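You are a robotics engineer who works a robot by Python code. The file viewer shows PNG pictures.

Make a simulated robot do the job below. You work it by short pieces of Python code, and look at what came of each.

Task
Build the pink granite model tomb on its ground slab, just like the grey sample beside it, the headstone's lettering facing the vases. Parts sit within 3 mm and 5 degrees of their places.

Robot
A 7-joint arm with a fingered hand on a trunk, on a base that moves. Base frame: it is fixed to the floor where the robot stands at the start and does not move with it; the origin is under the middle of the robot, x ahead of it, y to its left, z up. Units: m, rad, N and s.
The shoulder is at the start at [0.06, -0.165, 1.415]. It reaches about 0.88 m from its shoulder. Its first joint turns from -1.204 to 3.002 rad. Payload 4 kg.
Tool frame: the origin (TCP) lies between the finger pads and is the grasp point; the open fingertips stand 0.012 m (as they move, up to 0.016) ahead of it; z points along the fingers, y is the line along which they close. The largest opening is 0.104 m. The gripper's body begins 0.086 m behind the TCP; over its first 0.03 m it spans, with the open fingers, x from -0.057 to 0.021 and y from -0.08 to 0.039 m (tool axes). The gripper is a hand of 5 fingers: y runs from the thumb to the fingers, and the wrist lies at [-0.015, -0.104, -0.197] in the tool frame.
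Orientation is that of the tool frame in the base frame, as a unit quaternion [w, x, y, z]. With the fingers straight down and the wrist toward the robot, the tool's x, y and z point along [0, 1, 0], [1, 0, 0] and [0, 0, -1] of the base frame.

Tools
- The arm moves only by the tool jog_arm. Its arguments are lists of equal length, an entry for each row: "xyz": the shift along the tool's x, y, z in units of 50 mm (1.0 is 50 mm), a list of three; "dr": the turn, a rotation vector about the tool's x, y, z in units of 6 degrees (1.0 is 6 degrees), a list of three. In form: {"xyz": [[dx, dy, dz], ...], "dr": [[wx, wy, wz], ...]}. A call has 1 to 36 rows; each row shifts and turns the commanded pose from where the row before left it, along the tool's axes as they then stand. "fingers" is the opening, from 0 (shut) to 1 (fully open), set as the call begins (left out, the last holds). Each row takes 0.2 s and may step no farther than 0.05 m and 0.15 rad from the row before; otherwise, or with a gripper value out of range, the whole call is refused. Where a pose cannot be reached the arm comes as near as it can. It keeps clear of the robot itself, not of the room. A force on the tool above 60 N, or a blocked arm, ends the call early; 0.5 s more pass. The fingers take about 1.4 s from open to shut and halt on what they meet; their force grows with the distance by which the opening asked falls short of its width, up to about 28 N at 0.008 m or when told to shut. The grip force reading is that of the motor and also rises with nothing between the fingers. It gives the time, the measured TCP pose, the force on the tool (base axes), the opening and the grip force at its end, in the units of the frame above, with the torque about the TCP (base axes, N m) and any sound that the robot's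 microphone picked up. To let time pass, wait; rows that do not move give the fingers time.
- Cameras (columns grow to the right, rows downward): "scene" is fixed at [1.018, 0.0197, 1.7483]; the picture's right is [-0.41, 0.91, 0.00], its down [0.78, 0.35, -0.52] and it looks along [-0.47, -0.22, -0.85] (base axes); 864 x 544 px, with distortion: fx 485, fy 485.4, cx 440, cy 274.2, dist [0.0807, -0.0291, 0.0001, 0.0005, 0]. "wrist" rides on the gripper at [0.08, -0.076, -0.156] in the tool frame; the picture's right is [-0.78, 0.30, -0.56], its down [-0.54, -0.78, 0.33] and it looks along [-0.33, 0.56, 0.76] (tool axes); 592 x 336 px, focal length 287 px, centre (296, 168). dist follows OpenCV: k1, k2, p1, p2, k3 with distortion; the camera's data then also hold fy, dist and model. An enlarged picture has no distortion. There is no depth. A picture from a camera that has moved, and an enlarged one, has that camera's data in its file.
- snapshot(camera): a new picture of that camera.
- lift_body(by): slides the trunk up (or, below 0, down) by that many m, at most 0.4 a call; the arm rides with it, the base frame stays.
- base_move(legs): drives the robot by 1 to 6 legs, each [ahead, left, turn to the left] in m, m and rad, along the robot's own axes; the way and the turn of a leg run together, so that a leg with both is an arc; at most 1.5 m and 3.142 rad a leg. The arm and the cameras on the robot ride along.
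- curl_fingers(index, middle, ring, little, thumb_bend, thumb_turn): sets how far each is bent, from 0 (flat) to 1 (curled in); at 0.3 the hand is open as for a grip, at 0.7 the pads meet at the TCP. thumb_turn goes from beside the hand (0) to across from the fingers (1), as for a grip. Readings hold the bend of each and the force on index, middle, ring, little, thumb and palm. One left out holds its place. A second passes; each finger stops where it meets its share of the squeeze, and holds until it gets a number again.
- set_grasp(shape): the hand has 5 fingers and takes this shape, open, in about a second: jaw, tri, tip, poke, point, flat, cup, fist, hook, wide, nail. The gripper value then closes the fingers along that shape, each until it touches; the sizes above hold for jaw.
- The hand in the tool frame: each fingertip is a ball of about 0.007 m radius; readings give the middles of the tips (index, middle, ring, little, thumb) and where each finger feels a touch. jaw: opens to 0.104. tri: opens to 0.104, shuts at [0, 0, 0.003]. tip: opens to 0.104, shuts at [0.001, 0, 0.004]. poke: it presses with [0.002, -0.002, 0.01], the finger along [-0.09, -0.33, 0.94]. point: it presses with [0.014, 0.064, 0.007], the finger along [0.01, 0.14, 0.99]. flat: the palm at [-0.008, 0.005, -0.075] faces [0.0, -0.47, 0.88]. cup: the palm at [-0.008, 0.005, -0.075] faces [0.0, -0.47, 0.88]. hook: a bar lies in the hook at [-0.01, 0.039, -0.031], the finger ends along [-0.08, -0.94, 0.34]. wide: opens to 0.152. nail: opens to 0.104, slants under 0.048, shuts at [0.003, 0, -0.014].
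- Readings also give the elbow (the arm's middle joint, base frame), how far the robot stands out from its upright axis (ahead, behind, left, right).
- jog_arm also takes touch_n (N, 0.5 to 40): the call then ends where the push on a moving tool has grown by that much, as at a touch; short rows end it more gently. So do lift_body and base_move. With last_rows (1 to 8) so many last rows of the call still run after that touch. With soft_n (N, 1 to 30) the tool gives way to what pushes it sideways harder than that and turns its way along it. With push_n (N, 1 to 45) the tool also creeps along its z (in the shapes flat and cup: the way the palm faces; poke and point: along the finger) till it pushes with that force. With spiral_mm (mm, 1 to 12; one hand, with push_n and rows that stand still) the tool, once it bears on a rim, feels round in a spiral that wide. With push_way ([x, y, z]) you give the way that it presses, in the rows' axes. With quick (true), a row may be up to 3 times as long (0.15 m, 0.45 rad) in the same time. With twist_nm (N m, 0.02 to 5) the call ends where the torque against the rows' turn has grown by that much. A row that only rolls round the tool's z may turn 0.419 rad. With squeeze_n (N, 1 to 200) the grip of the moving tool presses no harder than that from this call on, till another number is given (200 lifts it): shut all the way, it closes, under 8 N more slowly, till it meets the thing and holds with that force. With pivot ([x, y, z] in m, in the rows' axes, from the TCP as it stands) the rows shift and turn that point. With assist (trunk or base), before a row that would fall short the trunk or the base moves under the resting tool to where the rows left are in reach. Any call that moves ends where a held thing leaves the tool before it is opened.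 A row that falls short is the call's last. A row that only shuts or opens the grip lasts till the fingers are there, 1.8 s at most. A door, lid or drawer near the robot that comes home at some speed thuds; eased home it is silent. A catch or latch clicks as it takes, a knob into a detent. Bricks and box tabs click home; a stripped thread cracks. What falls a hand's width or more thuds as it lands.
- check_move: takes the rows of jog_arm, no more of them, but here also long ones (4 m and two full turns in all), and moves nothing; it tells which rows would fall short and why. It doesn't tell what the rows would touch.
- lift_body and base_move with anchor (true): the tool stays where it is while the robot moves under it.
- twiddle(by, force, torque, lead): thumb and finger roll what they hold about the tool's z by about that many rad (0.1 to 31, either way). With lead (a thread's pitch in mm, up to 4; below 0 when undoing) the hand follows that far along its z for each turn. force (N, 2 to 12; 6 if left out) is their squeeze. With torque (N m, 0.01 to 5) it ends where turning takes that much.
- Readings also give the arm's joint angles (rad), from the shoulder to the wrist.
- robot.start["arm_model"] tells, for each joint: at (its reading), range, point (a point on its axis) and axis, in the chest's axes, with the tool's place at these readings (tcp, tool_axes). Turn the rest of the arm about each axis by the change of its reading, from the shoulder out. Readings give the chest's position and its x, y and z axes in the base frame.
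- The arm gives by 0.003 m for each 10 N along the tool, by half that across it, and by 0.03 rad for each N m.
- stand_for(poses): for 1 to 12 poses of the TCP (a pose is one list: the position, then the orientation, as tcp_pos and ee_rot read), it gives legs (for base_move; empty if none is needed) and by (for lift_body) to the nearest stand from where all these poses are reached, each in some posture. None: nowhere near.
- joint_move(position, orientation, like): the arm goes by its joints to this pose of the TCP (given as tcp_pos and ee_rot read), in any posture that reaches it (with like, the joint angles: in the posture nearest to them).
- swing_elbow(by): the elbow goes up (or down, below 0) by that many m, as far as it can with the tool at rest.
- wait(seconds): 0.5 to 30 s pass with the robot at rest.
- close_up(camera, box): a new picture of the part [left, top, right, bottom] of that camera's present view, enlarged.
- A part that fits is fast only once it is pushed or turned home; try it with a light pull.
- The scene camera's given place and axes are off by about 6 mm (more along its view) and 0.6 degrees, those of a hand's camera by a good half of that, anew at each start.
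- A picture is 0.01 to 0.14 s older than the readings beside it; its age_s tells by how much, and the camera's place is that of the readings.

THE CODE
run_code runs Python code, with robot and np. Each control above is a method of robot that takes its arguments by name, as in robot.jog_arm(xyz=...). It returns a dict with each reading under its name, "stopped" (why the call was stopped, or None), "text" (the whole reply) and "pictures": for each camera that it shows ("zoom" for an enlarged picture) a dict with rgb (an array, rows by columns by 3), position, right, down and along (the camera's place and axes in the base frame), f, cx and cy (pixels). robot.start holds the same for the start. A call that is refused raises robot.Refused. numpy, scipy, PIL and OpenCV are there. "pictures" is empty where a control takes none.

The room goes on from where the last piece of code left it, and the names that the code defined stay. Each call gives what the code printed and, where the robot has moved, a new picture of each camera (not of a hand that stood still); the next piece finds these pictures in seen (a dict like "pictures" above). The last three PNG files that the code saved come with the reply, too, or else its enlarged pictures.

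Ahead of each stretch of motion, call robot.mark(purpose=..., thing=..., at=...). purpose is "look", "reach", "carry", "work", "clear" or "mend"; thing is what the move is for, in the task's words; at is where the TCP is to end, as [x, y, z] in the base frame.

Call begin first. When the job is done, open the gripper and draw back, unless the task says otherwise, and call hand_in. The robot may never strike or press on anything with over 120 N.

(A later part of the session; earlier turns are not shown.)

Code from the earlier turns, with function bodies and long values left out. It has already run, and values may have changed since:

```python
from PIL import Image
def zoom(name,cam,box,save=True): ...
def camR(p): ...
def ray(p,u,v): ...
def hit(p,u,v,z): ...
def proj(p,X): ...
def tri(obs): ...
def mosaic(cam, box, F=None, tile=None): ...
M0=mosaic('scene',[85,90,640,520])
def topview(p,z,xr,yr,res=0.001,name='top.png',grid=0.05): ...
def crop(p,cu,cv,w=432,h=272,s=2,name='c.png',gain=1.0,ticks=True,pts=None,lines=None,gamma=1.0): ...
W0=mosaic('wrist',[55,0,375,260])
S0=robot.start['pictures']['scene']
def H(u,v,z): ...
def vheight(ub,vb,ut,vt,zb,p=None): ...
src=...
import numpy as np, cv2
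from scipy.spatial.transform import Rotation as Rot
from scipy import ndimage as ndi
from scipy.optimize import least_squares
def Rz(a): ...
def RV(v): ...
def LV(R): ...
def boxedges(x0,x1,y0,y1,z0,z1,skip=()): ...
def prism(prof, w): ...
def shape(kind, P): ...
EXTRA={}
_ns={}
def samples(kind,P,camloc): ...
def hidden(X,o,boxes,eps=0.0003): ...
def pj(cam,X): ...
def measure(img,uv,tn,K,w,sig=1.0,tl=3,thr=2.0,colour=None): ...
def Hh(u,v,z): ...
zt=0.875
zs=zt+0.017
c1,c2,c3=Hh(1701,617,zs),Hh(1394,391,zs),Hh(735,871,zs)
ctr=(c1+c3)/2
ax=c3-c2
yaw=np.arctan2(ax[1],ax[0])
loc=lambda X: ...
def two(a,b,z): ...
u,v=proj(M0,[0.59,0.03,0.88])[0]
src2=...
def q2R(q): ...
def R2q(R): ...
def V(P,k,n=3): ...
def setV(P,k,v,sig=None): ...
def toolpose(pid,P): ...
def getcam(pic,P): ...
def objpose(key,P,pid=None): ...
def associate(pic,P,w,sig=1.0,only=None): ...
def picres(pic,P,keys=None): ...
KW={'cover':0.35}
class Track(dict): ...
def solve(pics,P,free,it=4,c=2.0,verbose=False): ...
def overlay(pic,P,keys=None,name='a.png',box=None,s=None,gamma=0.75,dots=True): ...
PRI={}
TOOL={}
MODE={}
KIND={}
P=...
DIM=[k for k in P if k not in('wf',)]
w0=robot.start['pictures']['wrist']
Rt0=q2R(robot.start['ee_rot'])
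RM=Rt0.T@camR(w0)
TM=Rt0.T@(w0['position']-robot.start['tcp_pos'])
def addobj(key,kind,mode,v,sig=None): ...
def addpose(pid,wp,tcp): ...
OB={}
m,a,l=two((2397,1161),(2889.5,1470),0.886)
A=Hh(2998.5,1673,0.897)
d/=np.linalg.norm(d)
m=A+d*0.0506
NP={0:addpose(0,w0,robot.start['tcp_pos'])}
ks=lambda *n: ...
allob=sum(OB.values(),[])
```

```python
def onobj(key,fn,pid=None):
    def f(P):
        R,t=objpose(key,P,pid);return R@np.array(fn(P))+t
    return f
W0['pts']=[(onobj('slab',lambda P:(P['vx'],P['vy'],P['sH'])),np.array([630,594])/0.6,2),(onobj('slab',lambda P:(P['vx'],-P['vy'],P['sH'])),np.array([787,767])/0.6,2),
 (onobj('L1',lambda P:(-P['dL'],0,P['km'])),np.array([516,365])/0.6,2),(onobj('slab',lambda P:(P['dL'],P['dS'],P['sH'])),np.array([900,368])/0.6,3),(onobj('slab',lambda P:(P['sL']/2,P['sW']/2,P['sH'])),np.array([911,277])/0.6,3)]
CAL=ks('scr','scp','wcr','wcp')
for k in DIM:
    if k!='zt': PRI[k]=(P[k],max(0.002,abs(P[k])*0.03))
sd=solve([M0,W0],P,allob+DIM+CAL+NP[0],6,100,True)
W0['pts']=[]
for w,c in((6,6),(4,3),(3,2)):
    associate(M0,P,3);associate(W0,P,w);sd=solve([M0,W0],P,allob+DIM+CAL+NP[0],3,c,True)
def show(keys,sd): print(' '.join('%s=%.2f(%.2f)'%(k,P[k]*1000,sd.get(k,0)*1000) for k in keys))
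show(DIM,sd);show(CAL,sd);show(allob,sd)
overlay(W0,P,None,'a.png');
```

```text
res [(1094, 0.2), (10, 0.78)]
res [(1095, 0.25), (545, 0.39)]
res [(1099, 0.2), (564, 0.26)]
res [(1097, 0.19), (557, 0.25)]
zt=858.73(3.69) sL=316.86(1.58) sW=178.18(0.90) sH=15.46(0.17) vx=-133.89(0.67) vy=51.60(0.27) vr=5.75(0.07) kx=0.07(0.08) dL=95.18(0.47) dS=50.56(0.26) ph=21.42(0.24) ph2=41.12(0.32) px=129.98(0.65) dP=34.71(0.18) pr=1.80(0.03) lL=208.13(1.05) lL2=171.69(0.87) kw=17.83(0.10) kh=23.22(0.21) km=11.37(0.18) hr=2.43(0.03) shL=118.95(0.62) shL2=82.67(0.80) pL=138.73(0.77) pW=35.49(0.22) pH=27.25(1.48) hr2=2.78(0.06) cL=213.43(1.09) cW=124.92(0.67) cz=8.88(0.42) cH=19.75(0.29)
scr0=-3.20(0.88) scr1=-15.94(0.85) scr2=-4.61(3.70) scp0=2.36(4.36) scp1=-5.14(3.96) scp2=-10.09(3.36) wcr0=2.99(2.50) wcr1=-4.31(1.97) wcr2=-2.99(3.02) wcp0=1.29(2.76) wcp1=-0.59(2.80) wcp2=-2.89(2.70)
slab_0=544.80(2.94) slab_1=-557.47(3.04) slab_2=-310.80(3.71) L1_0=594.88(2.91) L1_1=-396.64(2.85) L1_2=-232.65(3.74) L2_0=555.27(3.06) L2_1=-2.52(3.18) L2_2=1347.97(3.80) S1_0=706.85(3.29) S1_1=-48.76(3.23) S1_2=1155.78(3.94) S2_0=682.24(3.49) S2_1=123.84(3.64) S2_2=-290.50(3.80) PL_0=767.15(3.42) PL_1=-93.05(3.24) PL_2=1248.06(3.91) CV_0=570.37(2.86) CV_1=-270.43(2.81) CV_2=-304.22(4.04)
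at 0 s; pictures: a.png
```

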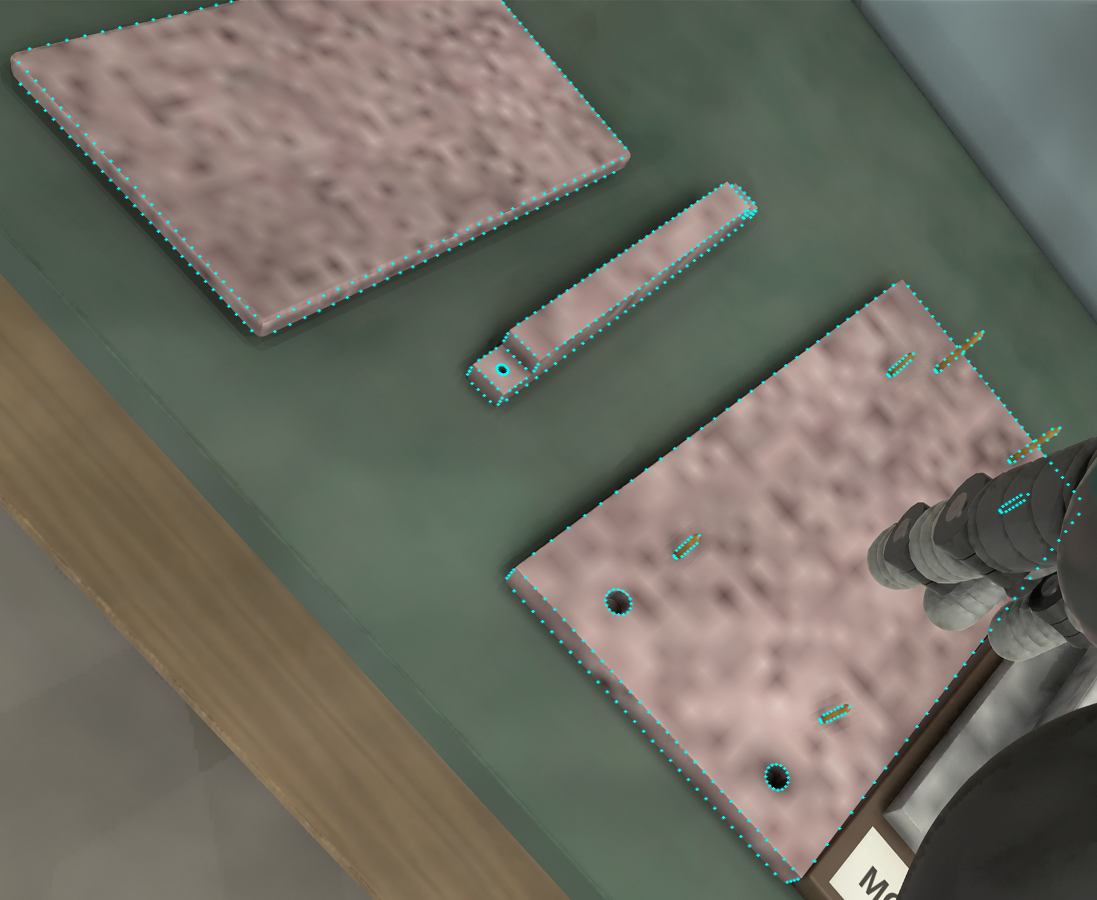

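```python
def chit(pic,u,v,z,P_=None):
    R,o,f,cx,cy=getcam(pic,P_ or P);d=R@[(u-cx)/f,(v-cy)/f,1];return o+d*(z-o[2])/d[2]
def cplane(pic,u,v,n,X0):
    R,o,f,cx,cy=getcam(pic,P);d=R@[(u-cx)/f,(v-cy)/f,1];return o+d*(np.dot(n,X0-o)/np.dot(n,d))
def cvh(pic,b,t,zb):
    B=chit(pic,*b,zb);r=least_squares(lambda h:pj(getcam(pic,P),B+[0,0,h[0]])[0]-t,[0.02]);return B,r.x[0],r.fun
def SL(X): R,t=objpose('slab',P);return (np.array(X)-t)@R
def WS(x): R,t=objpose('slab',P);return R@np.array(x,float)+t
zt=P['zt']
print('board',SL(chit(M0,296,660,zt+0.008)),SL(chit(M0,1095,157,zt+0.008)))
for hb in(0.006,0.008,0.010):
    zz=zt+hb+P['sH'];print(hb,'sample slab',SL(chit(M0,306,630,zz)),SL(chit(M0,1266.5,414.5,zz)))
hb=0.008;zz=zt+hb+P['sH']
B,h,e=cvh(M0,(557,846),(517,798),zz);print('plinth back-left',SL(B),h,e)
B,h,e=cvh(M0,(640,789),(605,742),zz);print('plinth front-left',SL(B),h,e);zp=zz+h
print('plinth back-right',SL(chit(M0,318,590,zp)))
B,h,e=cvh(M0,(557,732),(393,522),zp);print('hs front-left',SL(B),h,e);HF=B
B,h,e=cvh(M0,(519,757),(356,545),zp);print('hs back-left',SL(B),h,e);HB=B
Rs=objpose('slab',P)[0];mid=(HF+HB)/2
for n,uv in dict(crosstop=(173,291),crossfoot=(265,412),armL=(232,362)).items(): print(n,SL(cplane(M0,*uv,Rs[:,0],mid)))
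B,h,e=cvh(M0,(1158,397),(1127,319),zz);print('vase',SL(B),h,e)
def faceview(pic,X0,e1,e2,r1,r2,res=0.0002,gamma=0.7):
    a=np.arange(*r1,res);b=np.arange(r2[1],r2[0],-res);A,Bb=np.meshgrid(a,b)
    X=X0+A.reshape(-1,1)*e1+Bb.reshape(-1,1)*e2;uv=pj(getcam(pic,P),X).reshape(*A.shape,2).astype(np.float32)-0.5
    im=cv2.remap(pic['rgb'],uv[...,0],uv[...,1],cv2.INTER_CUBIC);im=(255*(im/255.)**gamma).astype(np.uint8)
    for x in np.arange(np.ceil(r1[0]*100),r1[1]*100): i=int((x/100-r1[0])/res);cv2.line(im,(i,0),(i,6),(255,255,0));cv2.putText(im,'%d'%(x*10),(i-10,18),0,0.33,(255,255,0))
    for x in np.arange(np.ceil(r2[0]*100),r2[1]*100): i=int((r2[1]-x/100)/res);cv2.line(im,(0,i),(6,i),(255,255,0));cv2.putText(im,'%d'%(x*10),(8,i+4),0,0.33,(255,255,0))
    return im
Wh=mosaic('wrist',[405,105,500,175]);Wh.update(cam='wrist',pid=0,objs=[])
c0=WS([SL(HF)[0],SL(HF)[1]-0.055,zp-zt])
Image.fromarray(faceview(Wh,c0,-Rs[:,1],np.array([0,0,1.]),(-0.08,0.08),(0.04,0.2))).save('a.png')
print('rack')
for n,(uv,h) in dict(r1=((1860,2085),0.016),r2=((2003,1938),0.016),r3=((2360,2286),0.016),r4=((1908,2039),0.016),r5=((2264,2398),0.016)).items(): print(n,SL(chit(M0,*uv,zt+h)))
for h in(0.1,0.11,0.12,0.13): print(h,SL(chit(M0,2103.5,2106,zt+h)))
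```

```text
board [ 0.2125 -0.3065  0.008 ] [-0.1669 -0.2977  0.008 ]
0.006 sample slab [ 0.2031 -0.3015  0.0215] [-0.1128 -0.1124  0.0215]
0.008 sample slab [ 0.2033 -0.2992  0.0235] [-0.1119 -0.1105  0.0235]
0.01 sample slab [ 0.2035 -0.2968  0.0255] [-0.111  -0.1086  0.0255]
plinth back-left [ 0.1961 -0.1395  0.0235] 0.02972528164881642 [ 1.3508 -1.064 ]
plinth front-left [ 0.1613 -0.139   0.0235] 0.028318026393943534 [ 0.6113 -0.4431]
plinth back-right [ 0.1926 -0.2804  0.0518]
hs front-left [ 0.1705 -0.1558  0.0518] 0.11280266155248983 [ 4.8861 -3.639 ]
hs back-left [ 0.186  -0.1563  0.0518] 0.11247554044897086 [-0.4409  0.3405]
crosstop [ 0.1783 -0.1979  0.2425]
crossfoot [ 0.1783 -0.1995  0.1892]
armL [ 0.1783 -0.1883  0.2189]
vase [-0.0891 -0.1505  0.0235] 0.04228017016267488 [ 0.2206 -0.087 ]
rack
r1 [0.1907 0.5145 0.016 ]
r2 [0.1326 0.5166 0.016 ]
r3 [0.1366 0.6555 0.016 ]
r4 [0.1722 0.5158 0.016 ]
r5 [0.1762 0.6541 0.016 ]
0.1 [0.1609 0.5821 0.1   ]
0.11 [0.1624 0.5834 0.11  ]
0.12 [0.1639 0.5848 0.12  ]
0.13 [0.1654 0.5862 0.13  ]
at 0 s; pictures: a.png
```

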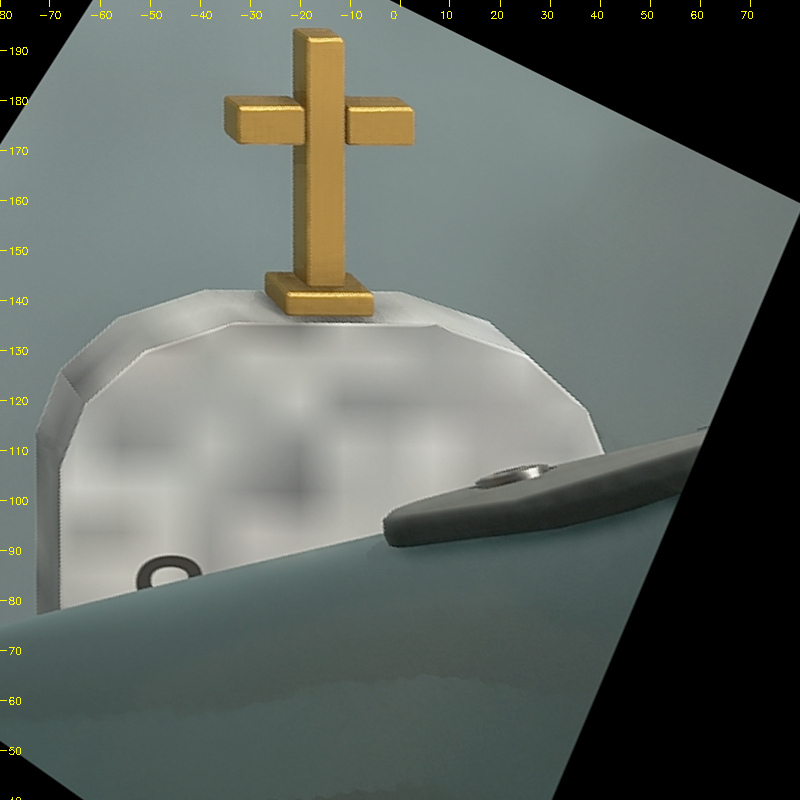

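```python
Image.fromarray(faceview(M0,WS([0.172,0.585,0]),Rs[:,1],np.array([0,0,1.]),(-0.08,0.08),(0.0,0.16))).save('a.png')
AM=robot.start['arm_model'];q0=np.array(AM['at']);JP=np.array(AM['point']);JA=np.array(AM['axis']);JA/=np.linalg.norm(JA,axis=1)[:,None];JR=np.array(AM['range'])
T0R=np.array(AM['tool_axes']).T;u_,s_,vt_=np.linalg.svd(T0R);T0R=u_@vt_;T0p=np.array(AM['tcp'])
def fk(q):
    R=np.eye(3);t=np.zeros(3);ps=[];ax=[]
    for i in range(7):
        ps.append(R@JP[i]+t);ax.append(R@JA[i])
        Ri=RV(JA[i]*(q[i]-q0[i]));t=t+R@(JP[i]-Ri@JP[i]);R=R@Ri
    return R@T0R,R@T0p+t,np.array(ps),np.array(ax)
qm=JR.mean(1);qh=(JR[:,1]-JR[:,0])/2
def ik(R,p,q,n=60,null=0.3):
    q=q.copy()
    for i in range(n):
        Rc,pc,ps,ax=fk(q);e=np.r_[p-pc,0.3*cv2.Rodrigues(R@Rc.T)[0].ravel()]
        J=np.r_[np.cross(ax,pc-ps).T,0.3*ax.T];Ji=J.T@np.linalg.inv(J@J.T+1e-4*np.eye(6))
        d=Ji@e
        if i<n-10: d+=(np.eye(7)-Ji@J)@(-null*((q-qm)/qh)**5)
        d*=min(1,0.3/max(1e-9,abs(d).max()));q=np.clip(q+d,JR[:,0],JR[:,1])
    return q,np.linalg.norm(e)
def Rdown(psi):
    y=np.array([np.cos(psi),np.sin(psi),0]);z=np.array([0,0,-1.]);return np.stack([np.cross(y,z),y,z],1)
th=P['slab_2'];D=np.radians
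for k in('L1','L2','S1','S2','PL','CV'): print(k,SL(objpose(k,P)[1]),np.degrees(P[k+'_2']-th))
tasks=dict(L1=(0.0,0.168,0.015,94.5),Lr=(0,-0.05,0.03,90),Ll=(0,0.05,0.03,90),L2=(-0.16,0.532,0.015,5),S1=(0,0.534,0.015,-6),S2=(-0.078,0.69,0.015,91),Sf=(-0.095,0,0.03,0),Sb=(0.095,0,0.03,0),
 PL=(0.07,0.51,0.015,89),PLp=(0.13,0,0.03,90),CV=(-0.063,0.28,0.01,90),CVp=(0,0,0.045,90),HS=(0.163,0.585,0.11,0),HSu=(0.163,0.585,0.17,0),HSp=(0.13,0,0.15,0),CR=(0.163,0.47,0.06,0),CRp=(0.13,0,0.25,0),V1=(0.163,0.41,0.04,0),Vp=(-0.134,-0.05,0.05,0))
def evalst(a,b,hd,dz,tasks=tasks,verbose=False):
    Rc=Rz(th+hd);c=WS([a,b,0]);c[2]=1.4143+dz;out={}
    for k,(x,y,z,ps) in tasks.items():
        R=Rc.T@Rdown(th+D(ps));p=Rc.T@(WS([x,y,z])-c);q,e=ik(R,p,np.array([0.5,0.5,0.3,1.3,0.8,-0.3,-0.3]),40)
        mg=np.minimum(q-JR[:,0],JR[:,1]-q);el=fk(q)[2][3]
        out[k]=(e,mg.min(),q[3],el[2]+c[2]-zt)
        if verbose: print(k,'err %.4f'%e,q.round(2),'elbow',SL(Rc@el+c).round(3))
    return out
print('robot now',SL([0,0,0]))
evalst(-0.49,0.40,0,-0.05,verbose=True);
```

```text
L1 [-0.0015  0.1684  0.    ] 4.478009774069357
L2 [-0.1597  0.5316  0.    ] 95.04063637795957
S1 [-0.0013  0.5339  0.    ] 84.02909283705438
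S2 [-0.0775  0.6907  0.    ] 1.1634544549965662
PL [0.0697 0.5102 0.    ] 89.31624328812589
CV [-0.0634  0.2811  0.    ] 0.3770706646087986
robot now [-0.6892  0.3641 -0.8587]
L1 err 0.0000 [ 0.55  0.75 -0.72  1.2   1.6  -1.32 -1.61] elbow [-0.283  0.017  0.294]
Lr err 0.0000 [ 0.83  0.75 -0.59  0.35  1.54 -1.6  -2.22] elbow [-0.228  0.017  0.346]
Ll err 0.0000 [ 0.57  0.84 -0.61  0.97  1.67 -1.43 -1.81] elbow [-0.289 -0.005  0.317]
L2 err 0.0000 [-0.11  0.   -0.94  1.84 -0.56 -1.33  0.84] elbow [-0.454  0.255  0.167]
S1 err 0.0000 [ 0.36 -0.06 -0.93  1.43 -0.3  -1.36  1.07] elbow [-0.3    0.275  0.193]
S2 err 0.0000 [ 0.71 -0.13 -1.27  1.09  0.98 -0.92 -0.59] elbow [-0.207  0.304  0.257]
Sf err 0.0000 [-0.33  0.49  0.41  1.8   0.74 -1.02 -0.29] elbow [-0.508  0.073  0.22 ]
Sb err 0.0000 [ 0.32  0.54  0.05  1.21  0.65 -0.97 -0.27] elbow [-0.32   0.064  0.236]
PL err 0.0000 [ 0.84  0.1  -1.05  0.88  1.34 -1.02 -1.11] elbow [-0.171  0.224  0.286]
PLp err 0.0647 [ 0.98  0.58 -0.59  0.33  1.39 -1.58 -2.07] elbow [-0.18   0.061  0.36 ]
CV err 0.0000 [ 0.39  0.75 -0.79  1.6   1.42 -1.1  -1.19] elbow [-0.319  0.018  0.273]
CVp err 0.0000 [ 0.65  0.86 -0.62  0.82  1.68 -1.51 -1.93] elbow [-0.278 -0.01   0.333]
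HS err 0.0000 [ 0.95 -0.23 -1.04  0.81  0.17 -1.17  0.98] elbow [-0.157  0.333  0.325]
HSu err 0.0000 [ 1.03 -0.19 -1.05  0.95  0.25 -1.31  0.98] elbow [-0.142  0.32   0.344]
HSp err 0.0000 [ 0.49  0.64 -0.02  1.32  0.68 -1.21 -0.14] elbow [-0.283  0.037  0.276]
CR err 0.0000 [ 0.71 -0.03 -0.76  1.07  0.02 -1.13  0.75] elbow [-0.199  0.263  0.257]
CRp err 0.0000 [ 0.64  0.8  -0.15  1.43  0.81 -1.36  0.  ] elbow [-0.271 -0.001  0.326]
V1 err 0.0000 [ 0.61  0.03 -0.61  1.13  0.01 -1.08  0.61] elbow [-0.222  0.239  0.237]
Vp err 0.0000 [-0.4   0.49  0.6   1.79  0.89 -1.08 -0.45] elbow [-0.53   0.068  0.229]
at 0 s; pictures: a.png
```

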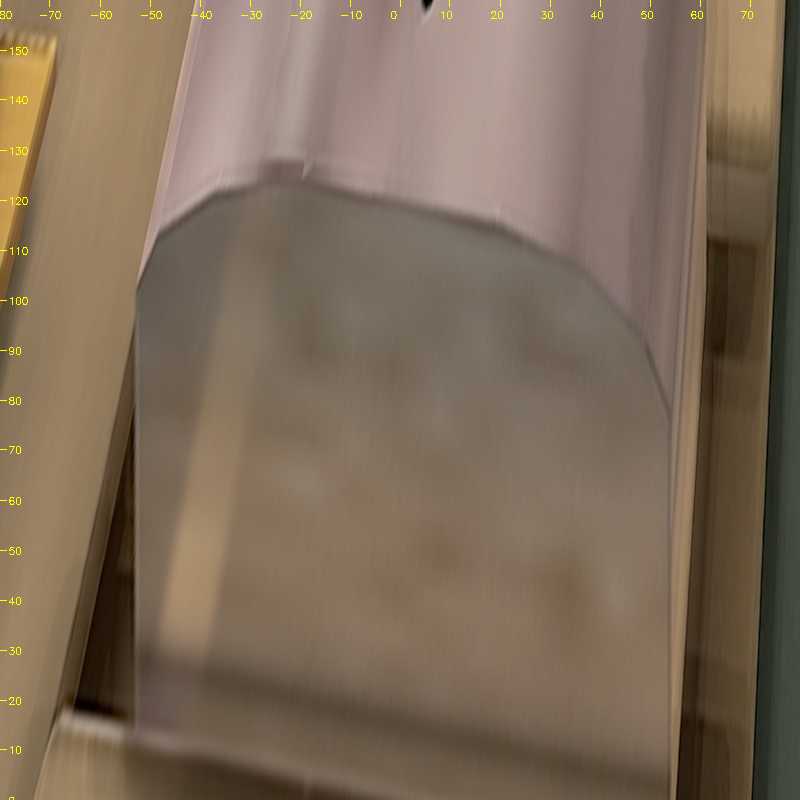

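```python
print('table edge',SL(chit(M0,3189,1617,zt)),SL(chit(M0,2490,1090,zt)),SL(chit(M0,1620,323,zt)),SL(chit(M0,1170,75,zt)))
sub={k:tasks[k] for k in('Lr','L2','S2','Sf','PL','PLp','HS','HSu','CRp','Vp')}
for a in(-0.48,):
  for b in(0.24,0.30,0.36):
    for hd in(0,15):
      for dz in(-0.08,-0.16):
        o=evalst(a,b,D(hd),dz,sub);print(a,b,hd,dz,' '.join('%s:%.0f/%.2f/%.2f'%(k,v[0]*1000,v[1],v[3]) for k,v in o.items()))
```

```text
table edge [-0.1949  0.7242  0.    ] [-0.2012  0.4396  0.    ] [-0.2544 -0.0616  0.    ] [-0.2262 -0.3237  0.    ]
-0.48 0.24 0 -0.08 Lr:0/0.65/0.29 L2:0/0.08/0.17 S2:122/0.00/0.29 Sf:0/0.35/0.17 PL:0/0.06/0.31 PLp:0/0.54/0.31 HS:729/0.00/0.63 HSu:286/0.00/0.38 CRp:0/0.43/0.28 Vp:0/0.28/0.18
-0.48 0.24 0 -0.16 Lr:0/0.60/0.25 L2:0/0.02/0.09 S2:142/0.00/0.24 Sf:0/0.17/0.11 PL:0/0.20/0.24 PLp:0/0.52/0.26 HS:274/0.00/0.31 HSu:255/0.00/0.35 CRp:0/0.40/0.27 Vp:0/0.11/0.13
-0.48 0.24 15 -0.08 Lr:0/0.71/0.31 L2:0/0.19/0.15 S2:0/0.05/0.29 Sf:0/0.29/0.18 PL:0/0.47/0.26 PLp:0/0.61/0.30 HS:74/0.00/0.38 HSu:0/0.02/0.38 CRp:0/0.50/0.30 Vp:0/0.25/0.19
-0.48 0.24 15 -0.16 Lr:0/0.66/0.27 L2:0/0.12/0.08 S2:0/0.14/0.23 Sf:0/0.10/0.11 PL:0/0.54/0.21 PLp:0/0.56/0.25 HS:0/0.04/0.30 HSu:0/0.07/0.33 CRp:0/0.49/0.31 Vp:0/0.07/0.12
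-0.48 0.3 0 -0.08 Lr:0/0.57/0.30 L2:0/0.20/0.15 S2:28/0.00/0.28 Sf:0/0.43/0.18 PL:0/0.30/0.28 PLp:2/0.10/0.35 HS:130/0.00/0.36 HSu:77/0.00/0.38 CRp:0/0.51/0.29 Vp:0/0.39/0.19
-0.48 0.3 0 -0.16 Lr:0/0.52/0.26 L2:0/0.12/0.07 S2:0/0.03/0.23 Sf:0/0.25/0.12 PL:0/0.38/0.22 PLp:0/0.44/0.27 HS:66/0.00/0.31 HSu:48/0.00/0.35 CRp:0/0.47/0.28 Vp:0/0.23/0.13
-0.48 0.3 15 -0.08 Lr:0/0.61/0.31 L2:0/0.29/0.14 S2:0/0.28/0.25 Sf:0/0.38/0.18 PL:0/0.63/0.25 PLp:0/0.52/0.31 HS:0/0.21/0.30 HSu:0/0.24/0.32 CRp:0/0.60/0.32 Vp:0/0.37/0.19
-0.48 0.3 15 -0.16 Lr:0/0.57/0.28 L2:0/0.19/0.07 S2:0/0.33/0.19 Sf:0/0.20/0.11 PL:0/0.70/0.20 PLp:0/0.48/0.26 HS:0/0.25/0.25 HSu:0/0.26/0.28 CRp:0/0.60/0.32 Vp:0/0.21/0.12
-0.48 0.36 0 -0.08 Lr:0/0.48/0.31 L2:0/0.31/0.14 S2:0/0.18/0.25 Sf:0/0.53/0.19 PL:0/0.46/0.26 PLp:28/0.30/0.33 HS:0/0.10/0.32 HSu:0/0.13/0.35 CRp:0/0.58/0.31 Vp:0/0.53/0.20
-0.48 0.36 0 -0.16 Lr:0/0.44/0.27 L2:0/0.22/0.06 S2:0/0.22/0.20 Sf:0/0.37/0.13 PL:0/0.54/0.21 PLp:2/0.09/0.31 HS:0/0.14/0.28 HSu:0/0.16/0.31 CRp:0/0.52/0.29 Vp:0/0.38/0.14
-0.48 0.36 15 -0.08 Lr:0/0.52/0.32 L2:0/0.38/0.14 S2:0/0.44/0.22 Sf:0/0.50/0.18 PL:0/0.78/0.25 PLp:6/0.00/0.36 HS:0/0.34/0.26 HSu:0/0.35/0.28 CRp:0/0.66/0.33 Vp:0/0.52/0.18
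-0.48 0.36 15 -0.16 Lr:0/0.48/0.29 L2:0/0.27/0.06 S2:0/0.48/0.17 Sf:0/0.34/0.11 PL:0/0.85/0.19 PLp:0/0.38/0.28 HS:0/0.36/0.21 HSu:0/0.34/0.23 CRp:0/0.65/0.32 Vp:0/0.37/0.12
at 0 s; pictures: none, as the robot has not moved
```

```python
for z in(0.1,0.2,0.3,0.4): print(z,SL(chit(W0,5/0.6,472/0.6,z)),SL(chit(W0,428/0.6,930/0.6,z)))
print('table edge',SL(chit(W0,0,255/0.6,zt-0.03)),SL(chit(W0,0,205/0.6,zt)),SL(chit(M0,1503,323,zt)))
zoom('a','wrist',[0,40,160,200]);zoom('b','wrist',[160,240,400,336]);zoom('c','scene',[470,180,650,340]);
for z in(0.25,0.3): print([hit(S0,u,v,z).round(3) for u,v in((497,262),(515,220),(540,214),(612,245),(612,270),(595,318),(582,330))])
```

```text
0.1 [-0.1005  0.5344 -0.7587] [-0.1235 -0.064  -0.7587]
0.2 [-0.1231  0.4927 -0.6587] [-0.1441 -0.0546 -0.6587]
0.3 [-0.1457  0.451  -0.5587] [-0.1647 -0.0453 -0.5587]
0.4 [-0.1683  0.4093 -0.4587] [-0.1854 -0.0359 -0.4587]
table edge [-0.2124  0.3053 -0.03  ] [-0.2103  0.3049  0.    ] [-0.2219 -0.0983  0.    ]
a (336, 592, 3) {'position': array([ 0.2116, -0.4034,  1.2687]), 'right': array([ 0.2956, -0.7764,  0.5566]), 'down': array([-0.7772, -0.5343, -0.3325]), 'along': array([ 0.5556, -0.3343, -0.7613]), 'f': 603.2, 'cx': 621.6, 'cy': 268.8, 'age_s': 0.021}
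b (336, 592, 3) {'position': array([ 0.2116, -0.4034,  1.2687]), 'right': array([ 0.2956, -0.7764,  0.5566]), 'down': array([-0.7772, -0.5343, -0.3325]), 'along': array([ 0.5556, -0.3343, -0.7613]), 'f': 708.5, 'cx': 335.5, 'cy': -78.4, 'age_s': 0.021}
c (544, 864, 3) {'position': array([1.018 , 0.0197, 1.7483]), 'right': array([-0.415 ,  0.9098,  0.    ]), 'down': array([ 0.7761,  0.354 , -0.5218]), 'along': array([-0.4748, -0.2166, -0.8531]), 'f': 1654.7, 'cx': 27.7, 'cy': 320.1, 'age_s': 0.111}
[array([ 0.049, -0.192,  0.25 ]), array([-0.16 , -0.198,  0.25 ]), array([-0.228, -0.12 ,  0.25 ]), array([-0.197,  0.169,  0.25 ]), array([-0.089,  0.196,  0.25 ]), array([0.124, 0.192, 0.25 ]), array([0.186, 0.164, 0.25 ])]
[array([ 0.082, -0.185,  0.3  ]), array([-0.121, -0.191,  0.3  ]), array([-0.186, -0.115,  0.3  ]), array([-0.157,  0.164,  0.3  ]), array([-0.052,  0.19 ,  0.3  ]), array([0.154, 0.186, 0.3  ]), array([0.214, 0.159, 0.3  ])]
at 0 s; pictures: a.png, b.png, c.png
```

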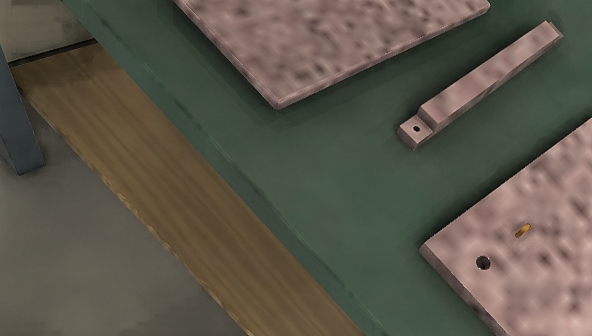

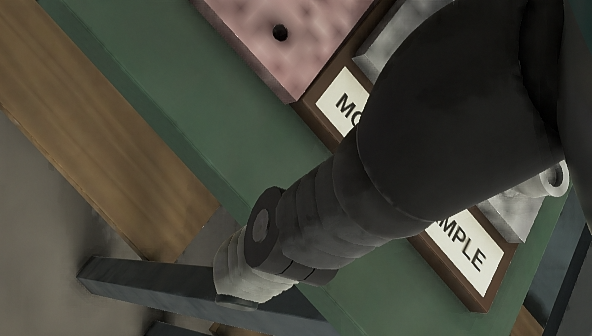

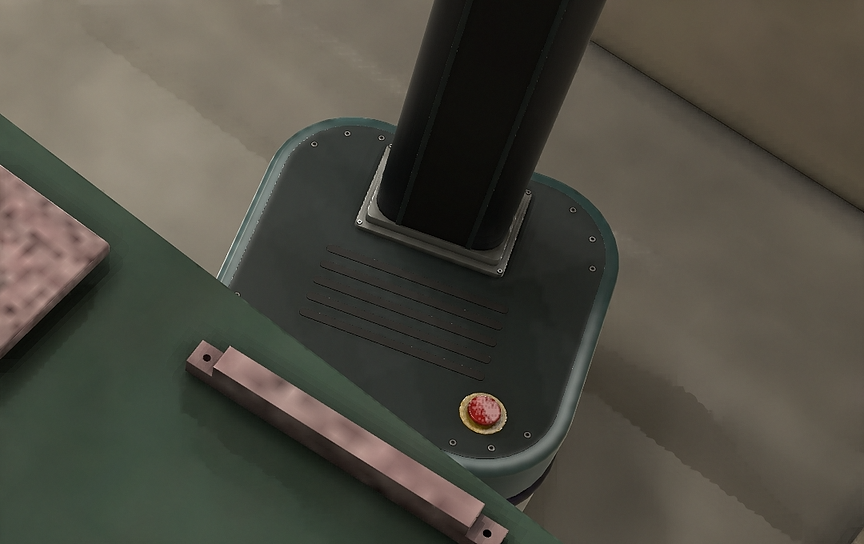

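```python
LOG=[]
def rep(r,full=False):
    global last
    last=r;LOG.append({k:v for k,v in r.items() if k!='pictures'})
    if full: print(r['text'])
    else: print('t',r['time_s'],'stop',r['stopped'],'tcp',r['tcp_pos'],r['ee_rot'],'F',r['contact_force'],'T',r['torque'],'w',r['gripper_width'],'g',r['grip_force'],'ff',r['finger forces'])
    return r
g=objpose('L1',P)[1]+[0,0,0.019]
robot.mark(purpose='reach',thing='first long kerb',at=g.tolist())
tgt=WS([-0.49,0.31,0]);print(tgt)
r=rep(robot.base_move(legs=[[float(tgt[0]),float(tgt[1]),0.0]]),True)
print(r['pictures'].keys())
```

```text
[ 0.1731 -0.1125  0.8587]
time_s: 2.3
tcp_pos: [0.4547, -0.5982, 1.1124]
ee_rot: [0.0, 0.707, 0.707, 0.001]
contact_force: [0.3, -1.1, 0.2]
torque: [0.02, -0.03, -0.03]
gripper_width: 0.1035
grip_force: 0.1
shape: jaw
bend: [0.3, 0.3, 0.3, 0.3, 0.3, 0.97]
finger forces: [0.0, 0.1, 0.1, 0.0, 0.1, 0.0]
fingertips: [[0.0054, 0.058, 0.0028], [-0.0108, 0.0599, 0.004], [-0.0276, 0.0594, 0.0003], [-0.0428, 0.0574, -0.0191], [-0.0003, -0.0595, 0.0015]]
joint angles: [-0.482, 0.538, 1.035, 2.089, 1.096, -1.515, -0.401]
elbow: [0.1069, -0.4658, 1.1574]
trunk travel left (down, up): [-0.91, 0.0]
robot x, y, heading: [0.169, -0.1133, -0.001]
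stands out: [0.363, 0.24, 0.24, 0.548]
chest position: [0.1701, -0.1188, 1.4156]
chest axes: [[1.0, -0.0025, -0.0001], [0.0025, 1.0, 0.0037], [0.0001, -0.0037, 1.0]]
dict_keys([])
at 2 s; pictures: scene, wrist
```

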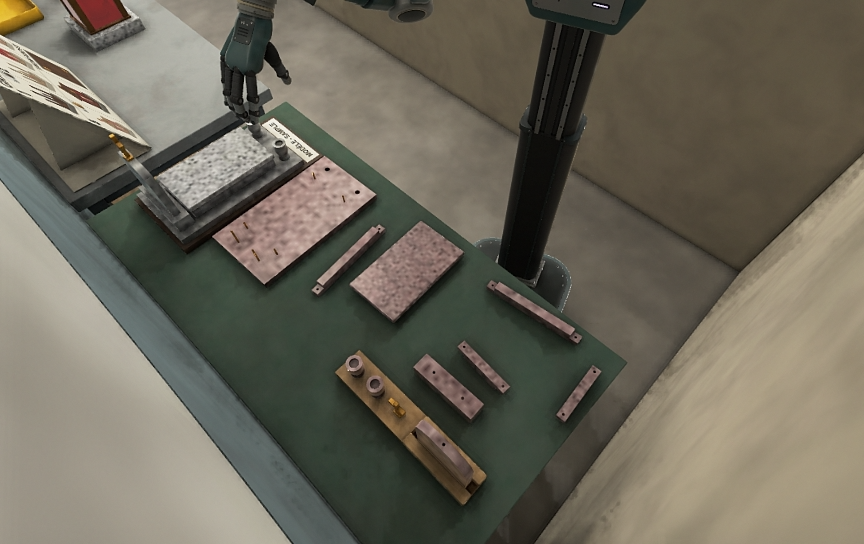

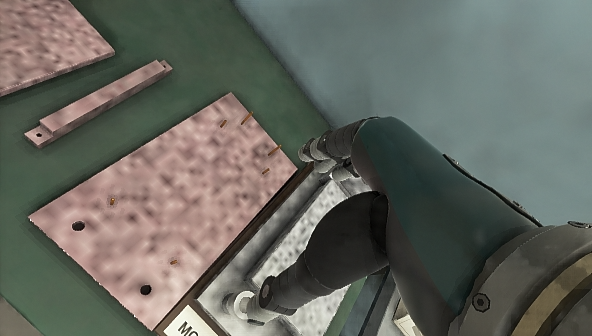

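```python
def chk():
    wp=seen['wrist'];R=camR(wp)@RM.T
    print('cam in tool',R.T@(wp['position']-np.array(last['tcp_pos'])),'rot diff',LV(q2R(last['ee_rot']).T@R),wp['position'])
chk()
r2=robot.snapshot(camera='wrist');print(r2.keys(),r2['pictures']['wrist']['position'])
W1=mosaic('wrist',[15,20,300,336]);print(W1['position'],W1['right'])
```

```text
cam in tool [ 0.0796 -0.075  -0.1564] rot diff [-0.0013  0.0006  0.0023] [ 0.3795 -0.5187  1.2688]
dict_keys(['stopped', 'text', 'taken', 'pictures']) [ 0.3795 -0.5187  1.2688]
[ 0.3795 -0.5187  1.2688] [ 0.2931 -0.7774  0.5565]
at 2 s; pictures: 098_zoom.png, 099_zoom.png, 100_zoom.png
```

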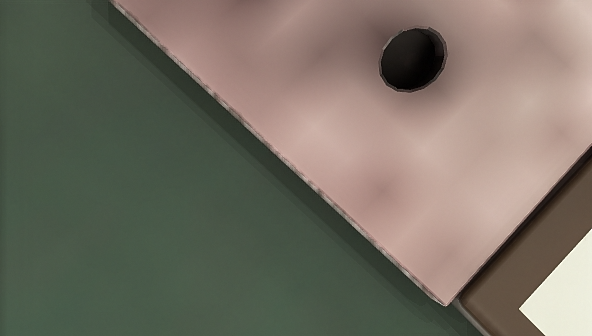

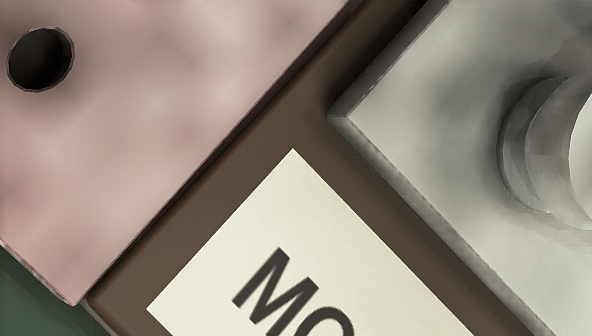

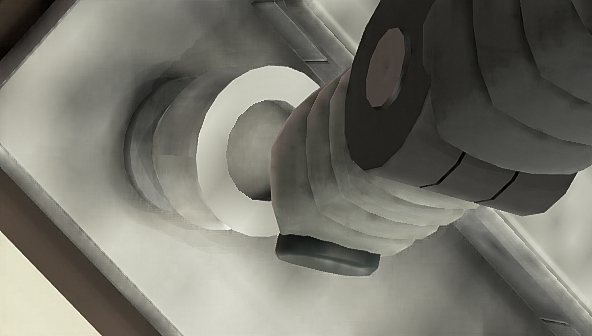

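```python
TM=np.array([0.080,-0.0756,-0.1564])
def campose(wp): R=camR(wp)@RM.T;return R,np.array(wp['position'])-R@TM
def addpose(pid,wp):
    TOOL[pid]=campose(wp);setV(P,'nr%s_'%pid,[0,0,0],0.0006);setV(P,'np%s_'%pid,[0,0,0],0.0003)
    NP[pid]=['nr%s_%d'%(pid,i) for i in range(3)]+['np%s_%d'%(pid,i) for i in range(3)];return NP[pid]
addpose(0,W0);addpose(1,W1);W1.update(cam='wrist',pid=1,objs=['slab','L1','CV'])
PICS=[M0,W0,W1]
def allfree(): return allob+DIM+CAL+sum([NP[p['pid']] for p in PICS if p['cam']=='wrist'],[])
solve([M0,W0],P,allob+DIM+CAL+NP[0],2,3)
for w,c in((14,8),(8,6),(4,3),(3,2)):
    associate(W1,P,w,1.5 if w>6 else 1);sd=solve(PICS,P,allfree(),3,c,True)
show(DIM,sd);show(CAL,sd);show(allob,sd);show(NP[0]+NP[1],sd)
overlay(W1,P,None,'a.png');
src3=r'''
def now():
    return campose(robot.snapshot(camera='wrist')['pictures']['wrist'])
def smooth_path(pts,rad):
    pts=[np.array(p,float) for p in pts];out=[pts[0]]
    for i in range(1,len(pts)-1):
        a,b,c=pts[i-1],pts[i],pts[i+1];r=rad[i-1] if hasattr(rad,'__len__') else rad
        la,lc=np.linalg.norm(b-a),np.linalg.norm(c-b)
        ra=min(r,la*(0.5 if i>1 else 0.7));rc=min(r,lc*(0.5 if i<len(pts)-2 else 0.7))
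        p0=b+(a-b)/la*ra;p2=b+(c-b)/lc*rc
        out+=list(np.linspace(out[-1],p0,40)[1:])
        t=np.linspace(0,1,40)[1:,None];out+=list((1-t)**2*p0+2*t*(1-t)*b+t*t*p2)
    out+=list(np.linspace(out[-1],pts[-1],40)[1:]);out=np.array(out)
    s=np.r_[0,np.cumsum(np.linalg.norm(np.diff(out,axis=0),axis=1))]
    return out,s
def plan(start,vias,R1,rad=0.05,vmax=0.04,wmax=0.12,turn=(0,1),acc=0.012,v0=0.0,v1=0.0,rv=None):
    # poses, one for each row, along a rounded path; the turn runs over the share `turn` of the way
    R0,p0=start;pts,s=smooth_path([p0]+list(vias),rad);L=s[-1];rv=LV(R1@R0.T) if rv is None else rv;A=np.linalg.norm(rv)
    u=np.linspace(0,1,600);x=np.clip((u-turn[0])/(turn[1]-turn[0]),0,1);g=0.5*x+0.5*x*x*(3-2*x)
    ds=np.diff(u)*L;da=np.diff(g)*A;c=np.maximum(ds/vmax,da/wmax)   # rows at full speed
    C=np.r_[0,np.cumsum(c)];Cm=(C[1:]+C[:-1])/2;a=acc/vmax
    v=np.minimum(1,np.minimum(np.sqrt((v0/vmax)**2+2*a*Cm),np.sqrt((v1/vmax)**2+2*a*(C[-1]-Cm))))
    T=np.r_[0,np.cumsum(c/np.maximum(v,1e-6))];n=max(1,int(np.ceil(T[-1])));uu=np.interp(np.arange(1,n+1)/n*T[-1],T,u)
    return [(RV(rv*np.interp(q,u,g))@R0,np.array([np.interp(q*L,s,pts[:,k]) for k in range(3)])) for q in uu]
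def rows(start,poses):
    R,p=start;xyz=[];dr=[]
    for R2,p2 in poses:
        xyz.append((R.T@(p2-p)/0.05).tolist());dr.append((LV(R.T@R2)/np.radians(6)).tolist());R,p=R2,p2
    return dict(xyz=xyz,dr=dr)
def go(start,poses,**k):
    r=rep(robot.jog_arm(**rows(start,poses),**k));R,p=now()
    print(' rows',len(poses),'off mm',((p-poses[-1][1])*1000).round(2),'mrad',(LV(R@poses[-1][0].T)*1000).round(1),'SL',SL(p).round(4),'q',r['joint angles'],'trunk',r['trunk travel left (down, up)'])
    return r
def check(start,poses):
    r=robot.check_move(**rows(start,poses));print(len(poses),'rows:',r['text']);return r
'''
open('mv.py','w').write(src3);exec(src3)
```

```text
res [(1097, 0.33), (557, 0.39), (446, 1.36)]
res [(1097, 0.26), (557, 0.27), (491, 0.45)]
res [(1097, 0.22), (557, 0.24), (494, 0.27)]
res [(1097, 0.2), (557, 0.23), (494, 0.21)]
zt=854.24(2.86) sL=319.70(0.68) sW=179.73(0.37) sH=15.58(0.14) vx=-135.18(0.30) vy=52.05(0.12) vr=5.77(0.04) kx=0.16(0.06) dL=96.04(0.21) dS=51.02(0.11) ph=21.48(0.21) ph2=41.43(0.22) px=131.23(0.29) dP=35.02(0.08) pr=1.84(0.02) lL=210.08(0.46) lL2=173.32(0.39) kw=18.01(0.05) kh=23.39(0.14) km=11.43(0.13) hr=2.45(0.03) shL=120.05(0.33) shL2=83.34(0.73) pL=140.01(0.43) pW=35.82(0.15) pH=27.41(1.44) hr2=2.80(0.06) cL=215.55(0.52) cW=126.03(0.36) cz=8.95(0.36) cH=19.98(0.23)
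scr0=-2.94(0.73) scr1=-15.59(0.75) scr2=-8.79(1.96) scp0=9.91(3.12) scp1=-5.02(3.03) scp2=-6.63(2.87) wcr0=1.02(1.29) wcr1=-3.83(1.00) wcr2=-0.04(1.58) wcp0=1.24(2.68) wcp1=-2.52(2.69) wcp2=-2.11(2.67)
slab_0=545.28(2.71) slab_1=-560.25(2.71) slab_2=-314.84(1.93) L1_0=596.51(2.70) L1_1=-398.21(2.70) L1_2=-236.57(1.98) L2_0=558.14(2.78) L2_1=-0.34(2.80) L2_2=1343.89(2.11) S1_0=710.95(2.81) S1_1=-47.65(2.81) S1_2=1151.64(2.38) S2_0=686.83(2.90) S2_1=126.65(2.92) S2_2=-294.68(2.14) PL_0=771.62(2.86) PL_1=-92.60(2.82) PL_2=1243.92(2.33) CV_0=572.37(2.70) CV_1=-270.77(2.70) CV_2=-307.77(2.44)
nr0_0=-0.21(0.52) nr0_1=-0.29(0.52) nr0_2=-0.06(0.45) np0_0=0.04(0.29) np0_1=-0.19(0.28) np0_2=0.05(0.24) nr1_0=0.25(0.52) nr1_1=0.29(0.52) nr1_2=0.09(0.45) np1_0=-0.06(0.29) np1_1=0.20(0.28) np1_2=-0.03(0.24)
at 2 s; pictures: a.png
```

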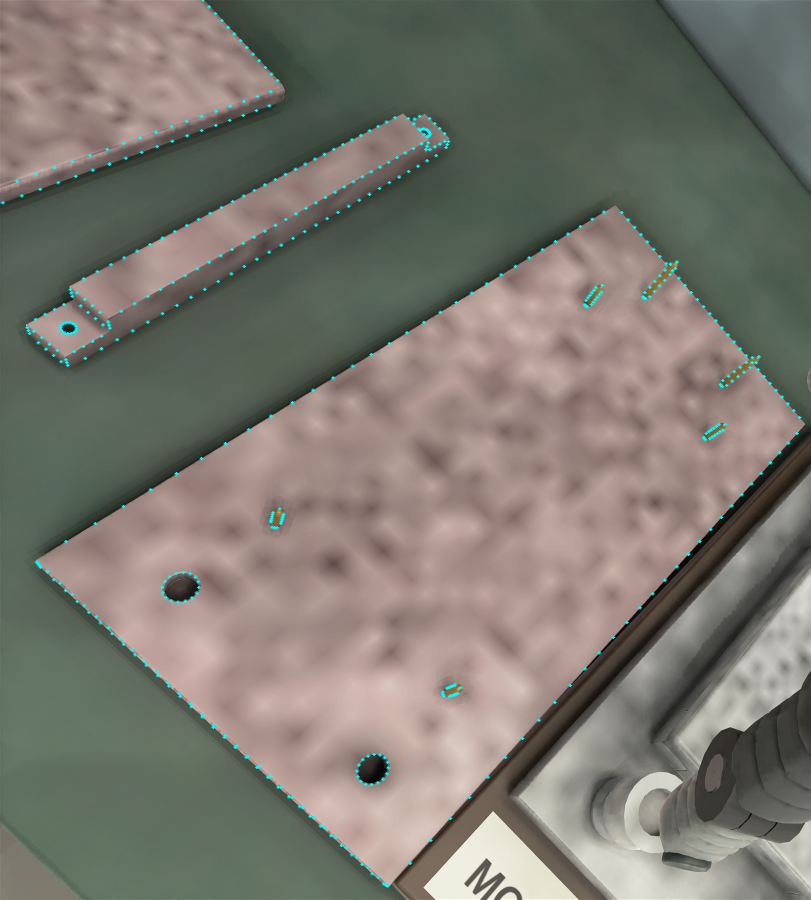

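```python
for k,v in dict(sL=0.32,sW=0.18,dL=0.096,dS=0.051,dP=0.035,kx=0.0).items(): PRI[k]=(v,0.0001)
sd=solve(PICS,P,allfree(),3,2,True);zt=P['zt'];th=P['slab_2'];print(zt)
r=rep(robot.lift_body(by=-0.08))
st=now()
Rg=Rdown(P['L1_2']+np.pi/2);g=objpose('L1',P)[1]
pre=g+[0,0,0.065]
ps=plan(st,[pre+[0,0,0.05],pre],Rg,rad=0.08,turn=(0,0.9));check(st,ps)
# whole carry to the right-hand pins, for reach only
ps2=ps+[(Rg,g+[0,0,0.019]),(Rg,g+[0,0,0.08]),(Rdown(th+np.pi/2),WS([0,-0.051,0.08])),(Rdown(th+np.pi/2),WS([0,-0.051,0.033]))];r=check(st,ps2);print(r.keys())
```

```text
res [(1097, 0.21), (557, 0.24), (494, 0.24)]
0.8538218438587813
t 3.8 stop None tcp [0.4561, -0.5979, 1.0323] [0.0, 0.707, 0.707, 0.001] F [-0.1, -0.2, 0.1] T [0.0, 0.02, -0.03] w 0.1035 g 0.1 ff [0.1, 0.0, 0.1, 0.0, 0.0, 0.0]
16 rows: every row is in reach
fingertips at the last pose, as now bent (base frame): [[0.604, -0.339, 0.913], [0.621, -0.342, 0.912], [0.638, -0.346, 0.916], [0.652, -0.351, 0.935], [0.583, -0.454, 0.915]]
20 rows: every row is in reach
fingertips at the last pose, as now bent (base frame): [[0.542, -0.55, 0.882], [0.558, -0.555, 0.881], [0.574, -0.56, 0.885], [0.588, -0.567, 0.904], [0.511, -0.664, 0.883]]
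dict_keys(['stopped', 'text', 'every row is in reach', 'fingertips at the last pose, as now bent (base frame)', 'pictures'])
at 4 s; pictures: scene, wrist
```

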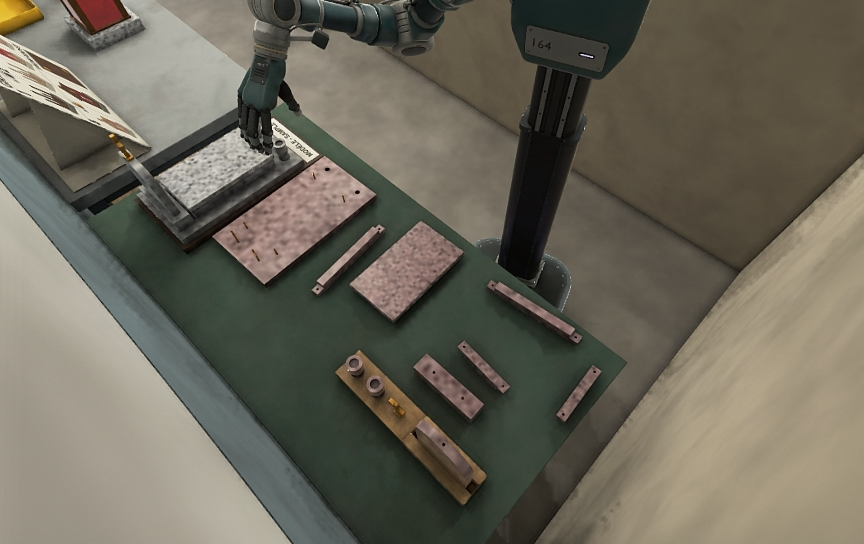

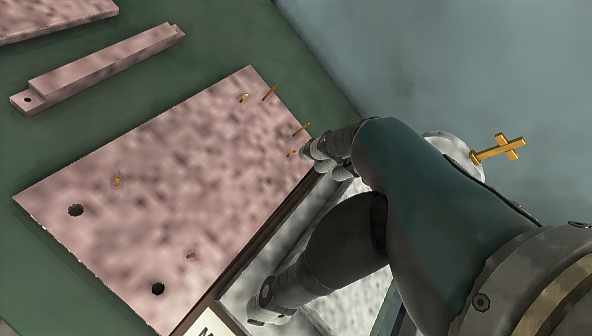

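```python
def wpic(objs,box=(0,0,592,336),scale=3,occ=()):
    # wrist picture made of enlarged tiles
    W,H=592,336;tw,th_=W/scale,H/scale;l,t,r,b=box;F=287.2*scale
    q=mosaic2('wrist',box,scale);pid=len(TOOL);addpose(pid,q);q.update(cam='wrist',pid=pid,objs=list(objs),occ=list(occ));return q
def mosaic2(cam,box,scale=6):
    base=robot.start['pictures'][cam];W,H=(864,544) if cam=='scene' else (592,336)
    tw,th=W/scale,H/scale;F=base['f']*scale;l,t,r,b=box;l,t,r,b=max(0,l),max(0,t),min(W,r),min(H,b);tiles=[]
    nx=max(1,int(np.ceil((r-l-tw)/(tw*0.9)))+1); ny=max(1,int(np.ceil((b-t-th)/(th*0.9)))+1)
    for y in (np.linspace(t,b-th,ny) if ny>1 else [min(max(0,(t+b-th)/2),H-th)]):
        for x in (np.linspace(l,r-tw,nx) if nx>1 else [min(max(0,(l+r-tw)/2),W-tw)]):
            tiles.append(robot.close_up(camera=cam,box=[float(x),float(y),float(x+tw),float(y+th)])['pictures']['zoom'])
    x0=min((0-p['cx'])/p['f'] for p in tiles);x1=max((W-p['cx'])/p['f'] for p in tiles)
    y0=min((0-p['cy'])/p['f'] for p in tiles);y1=max((H-p['cy'])/p['f'] for p in tiles)
    cx,cy=round(-x0*F),round(-y0*F);w_,h_=int((x1-x0)*F),int((y1-y0)*F)
    acc=np.zeros((h_,w_,3),np.float32);ws=np.zeros((h_,w_),np.float32)
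    wt=np.minimum.outer(np.minimum(np.arange(H)+1,H-np.arange(H)),np.minimum(np.arange(W)+1,W-np.arange(W))).astype(np.float32)**2
    for p in tiles:
        s=F/p['f'];M=np.array([[s,0,cx-0.5-s*(p['cx']-0.5)],[0,s,cy-0.5-s*(p['cy']-0.5)]])
        a=cv2.warpAffine(p['rgb'].astype(np.float32),M,(w_,h_),flags=cv2.INTER_CUBIC,borderMode=cv2.BORDER_REPLICATE);m=cv2.warpAffine(wt,M,(w_,h_))
        acc+=a*m[...,None];ws+=m
    q={k:tiles[0][k] for k in('position','right','down','along')}
    q.update(rgb=np.clip(acc/np.maximum(ws,1e-6)[...,None],0,255).astype(np.uint8),f=F,cx=cx,cy=cy);return q
def spic(objs,box,scale=6,occ=(),pid=None):
    q=mosaic2('scene',box,scale);q.update(cam='scene',R0=camR(q),objs=list(objs),occ=list(occ),pid=pid);return q
W2=wpic(['slab','L1','CV'],(0,0,320,336),4)
Sh=spic([],(215,0,345,160),6);Image.fromarray(Sh['rgb']).save('hand.png')
chk()
g=objpose('L1',P)[1]+Rg[:,0]*0.003;pre=g+[0,0,0.06]
ps=plan(st,[pre+[0,0,0.05],pre],Rg,rad=0.08,turn=(0,0.9))
r=go(st,ps,fingers=0.44);print(r['fingertips'],r['bend'],r['elbow'])
```

```text
cam in tool [ 0.0791 -0.0764 -0.1577] rot diff [-0.0008  0.002   0.0017] [ 0.3795 -0.5192  1.1901]
t 8.2 stop None tcp [0.5941, -0.3959, 0.911] [-0.003, 0.119, 0.993, 0.001] F [-0.5, 0.8, -0.4] T [0.0, -0.03, 0.03] w 0.0466 g 0.1 ff [0.0, 0.0, 0.0, 0.1, 0.1, 0.1]
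 rows 16 off mm [-0.48 -0.08 -2.61] mrad [ 1.3  5.9 -1.2] SL [-0.0049  0.1696  0.0574] q [0.058, 0.702, 0.024, 1.669, 1.323, -1.527, -1.255] trunk [-0.83, 0.08]
[[0.006, 0.03, 0.0035], [-0.0109, 0.03, 0.0037], [-0.027, 0.0312, 0.0005], [-0.0429, 0.032, -0.0119], [-0.0002, -0.0307, 0.0032]] [0.52, 0.52, 0.52, 0.52, 0.52, 1.0] [0.264, -0.5025, 1.0777]
at 8 s; pictures: scene, wrist, hand.png
```

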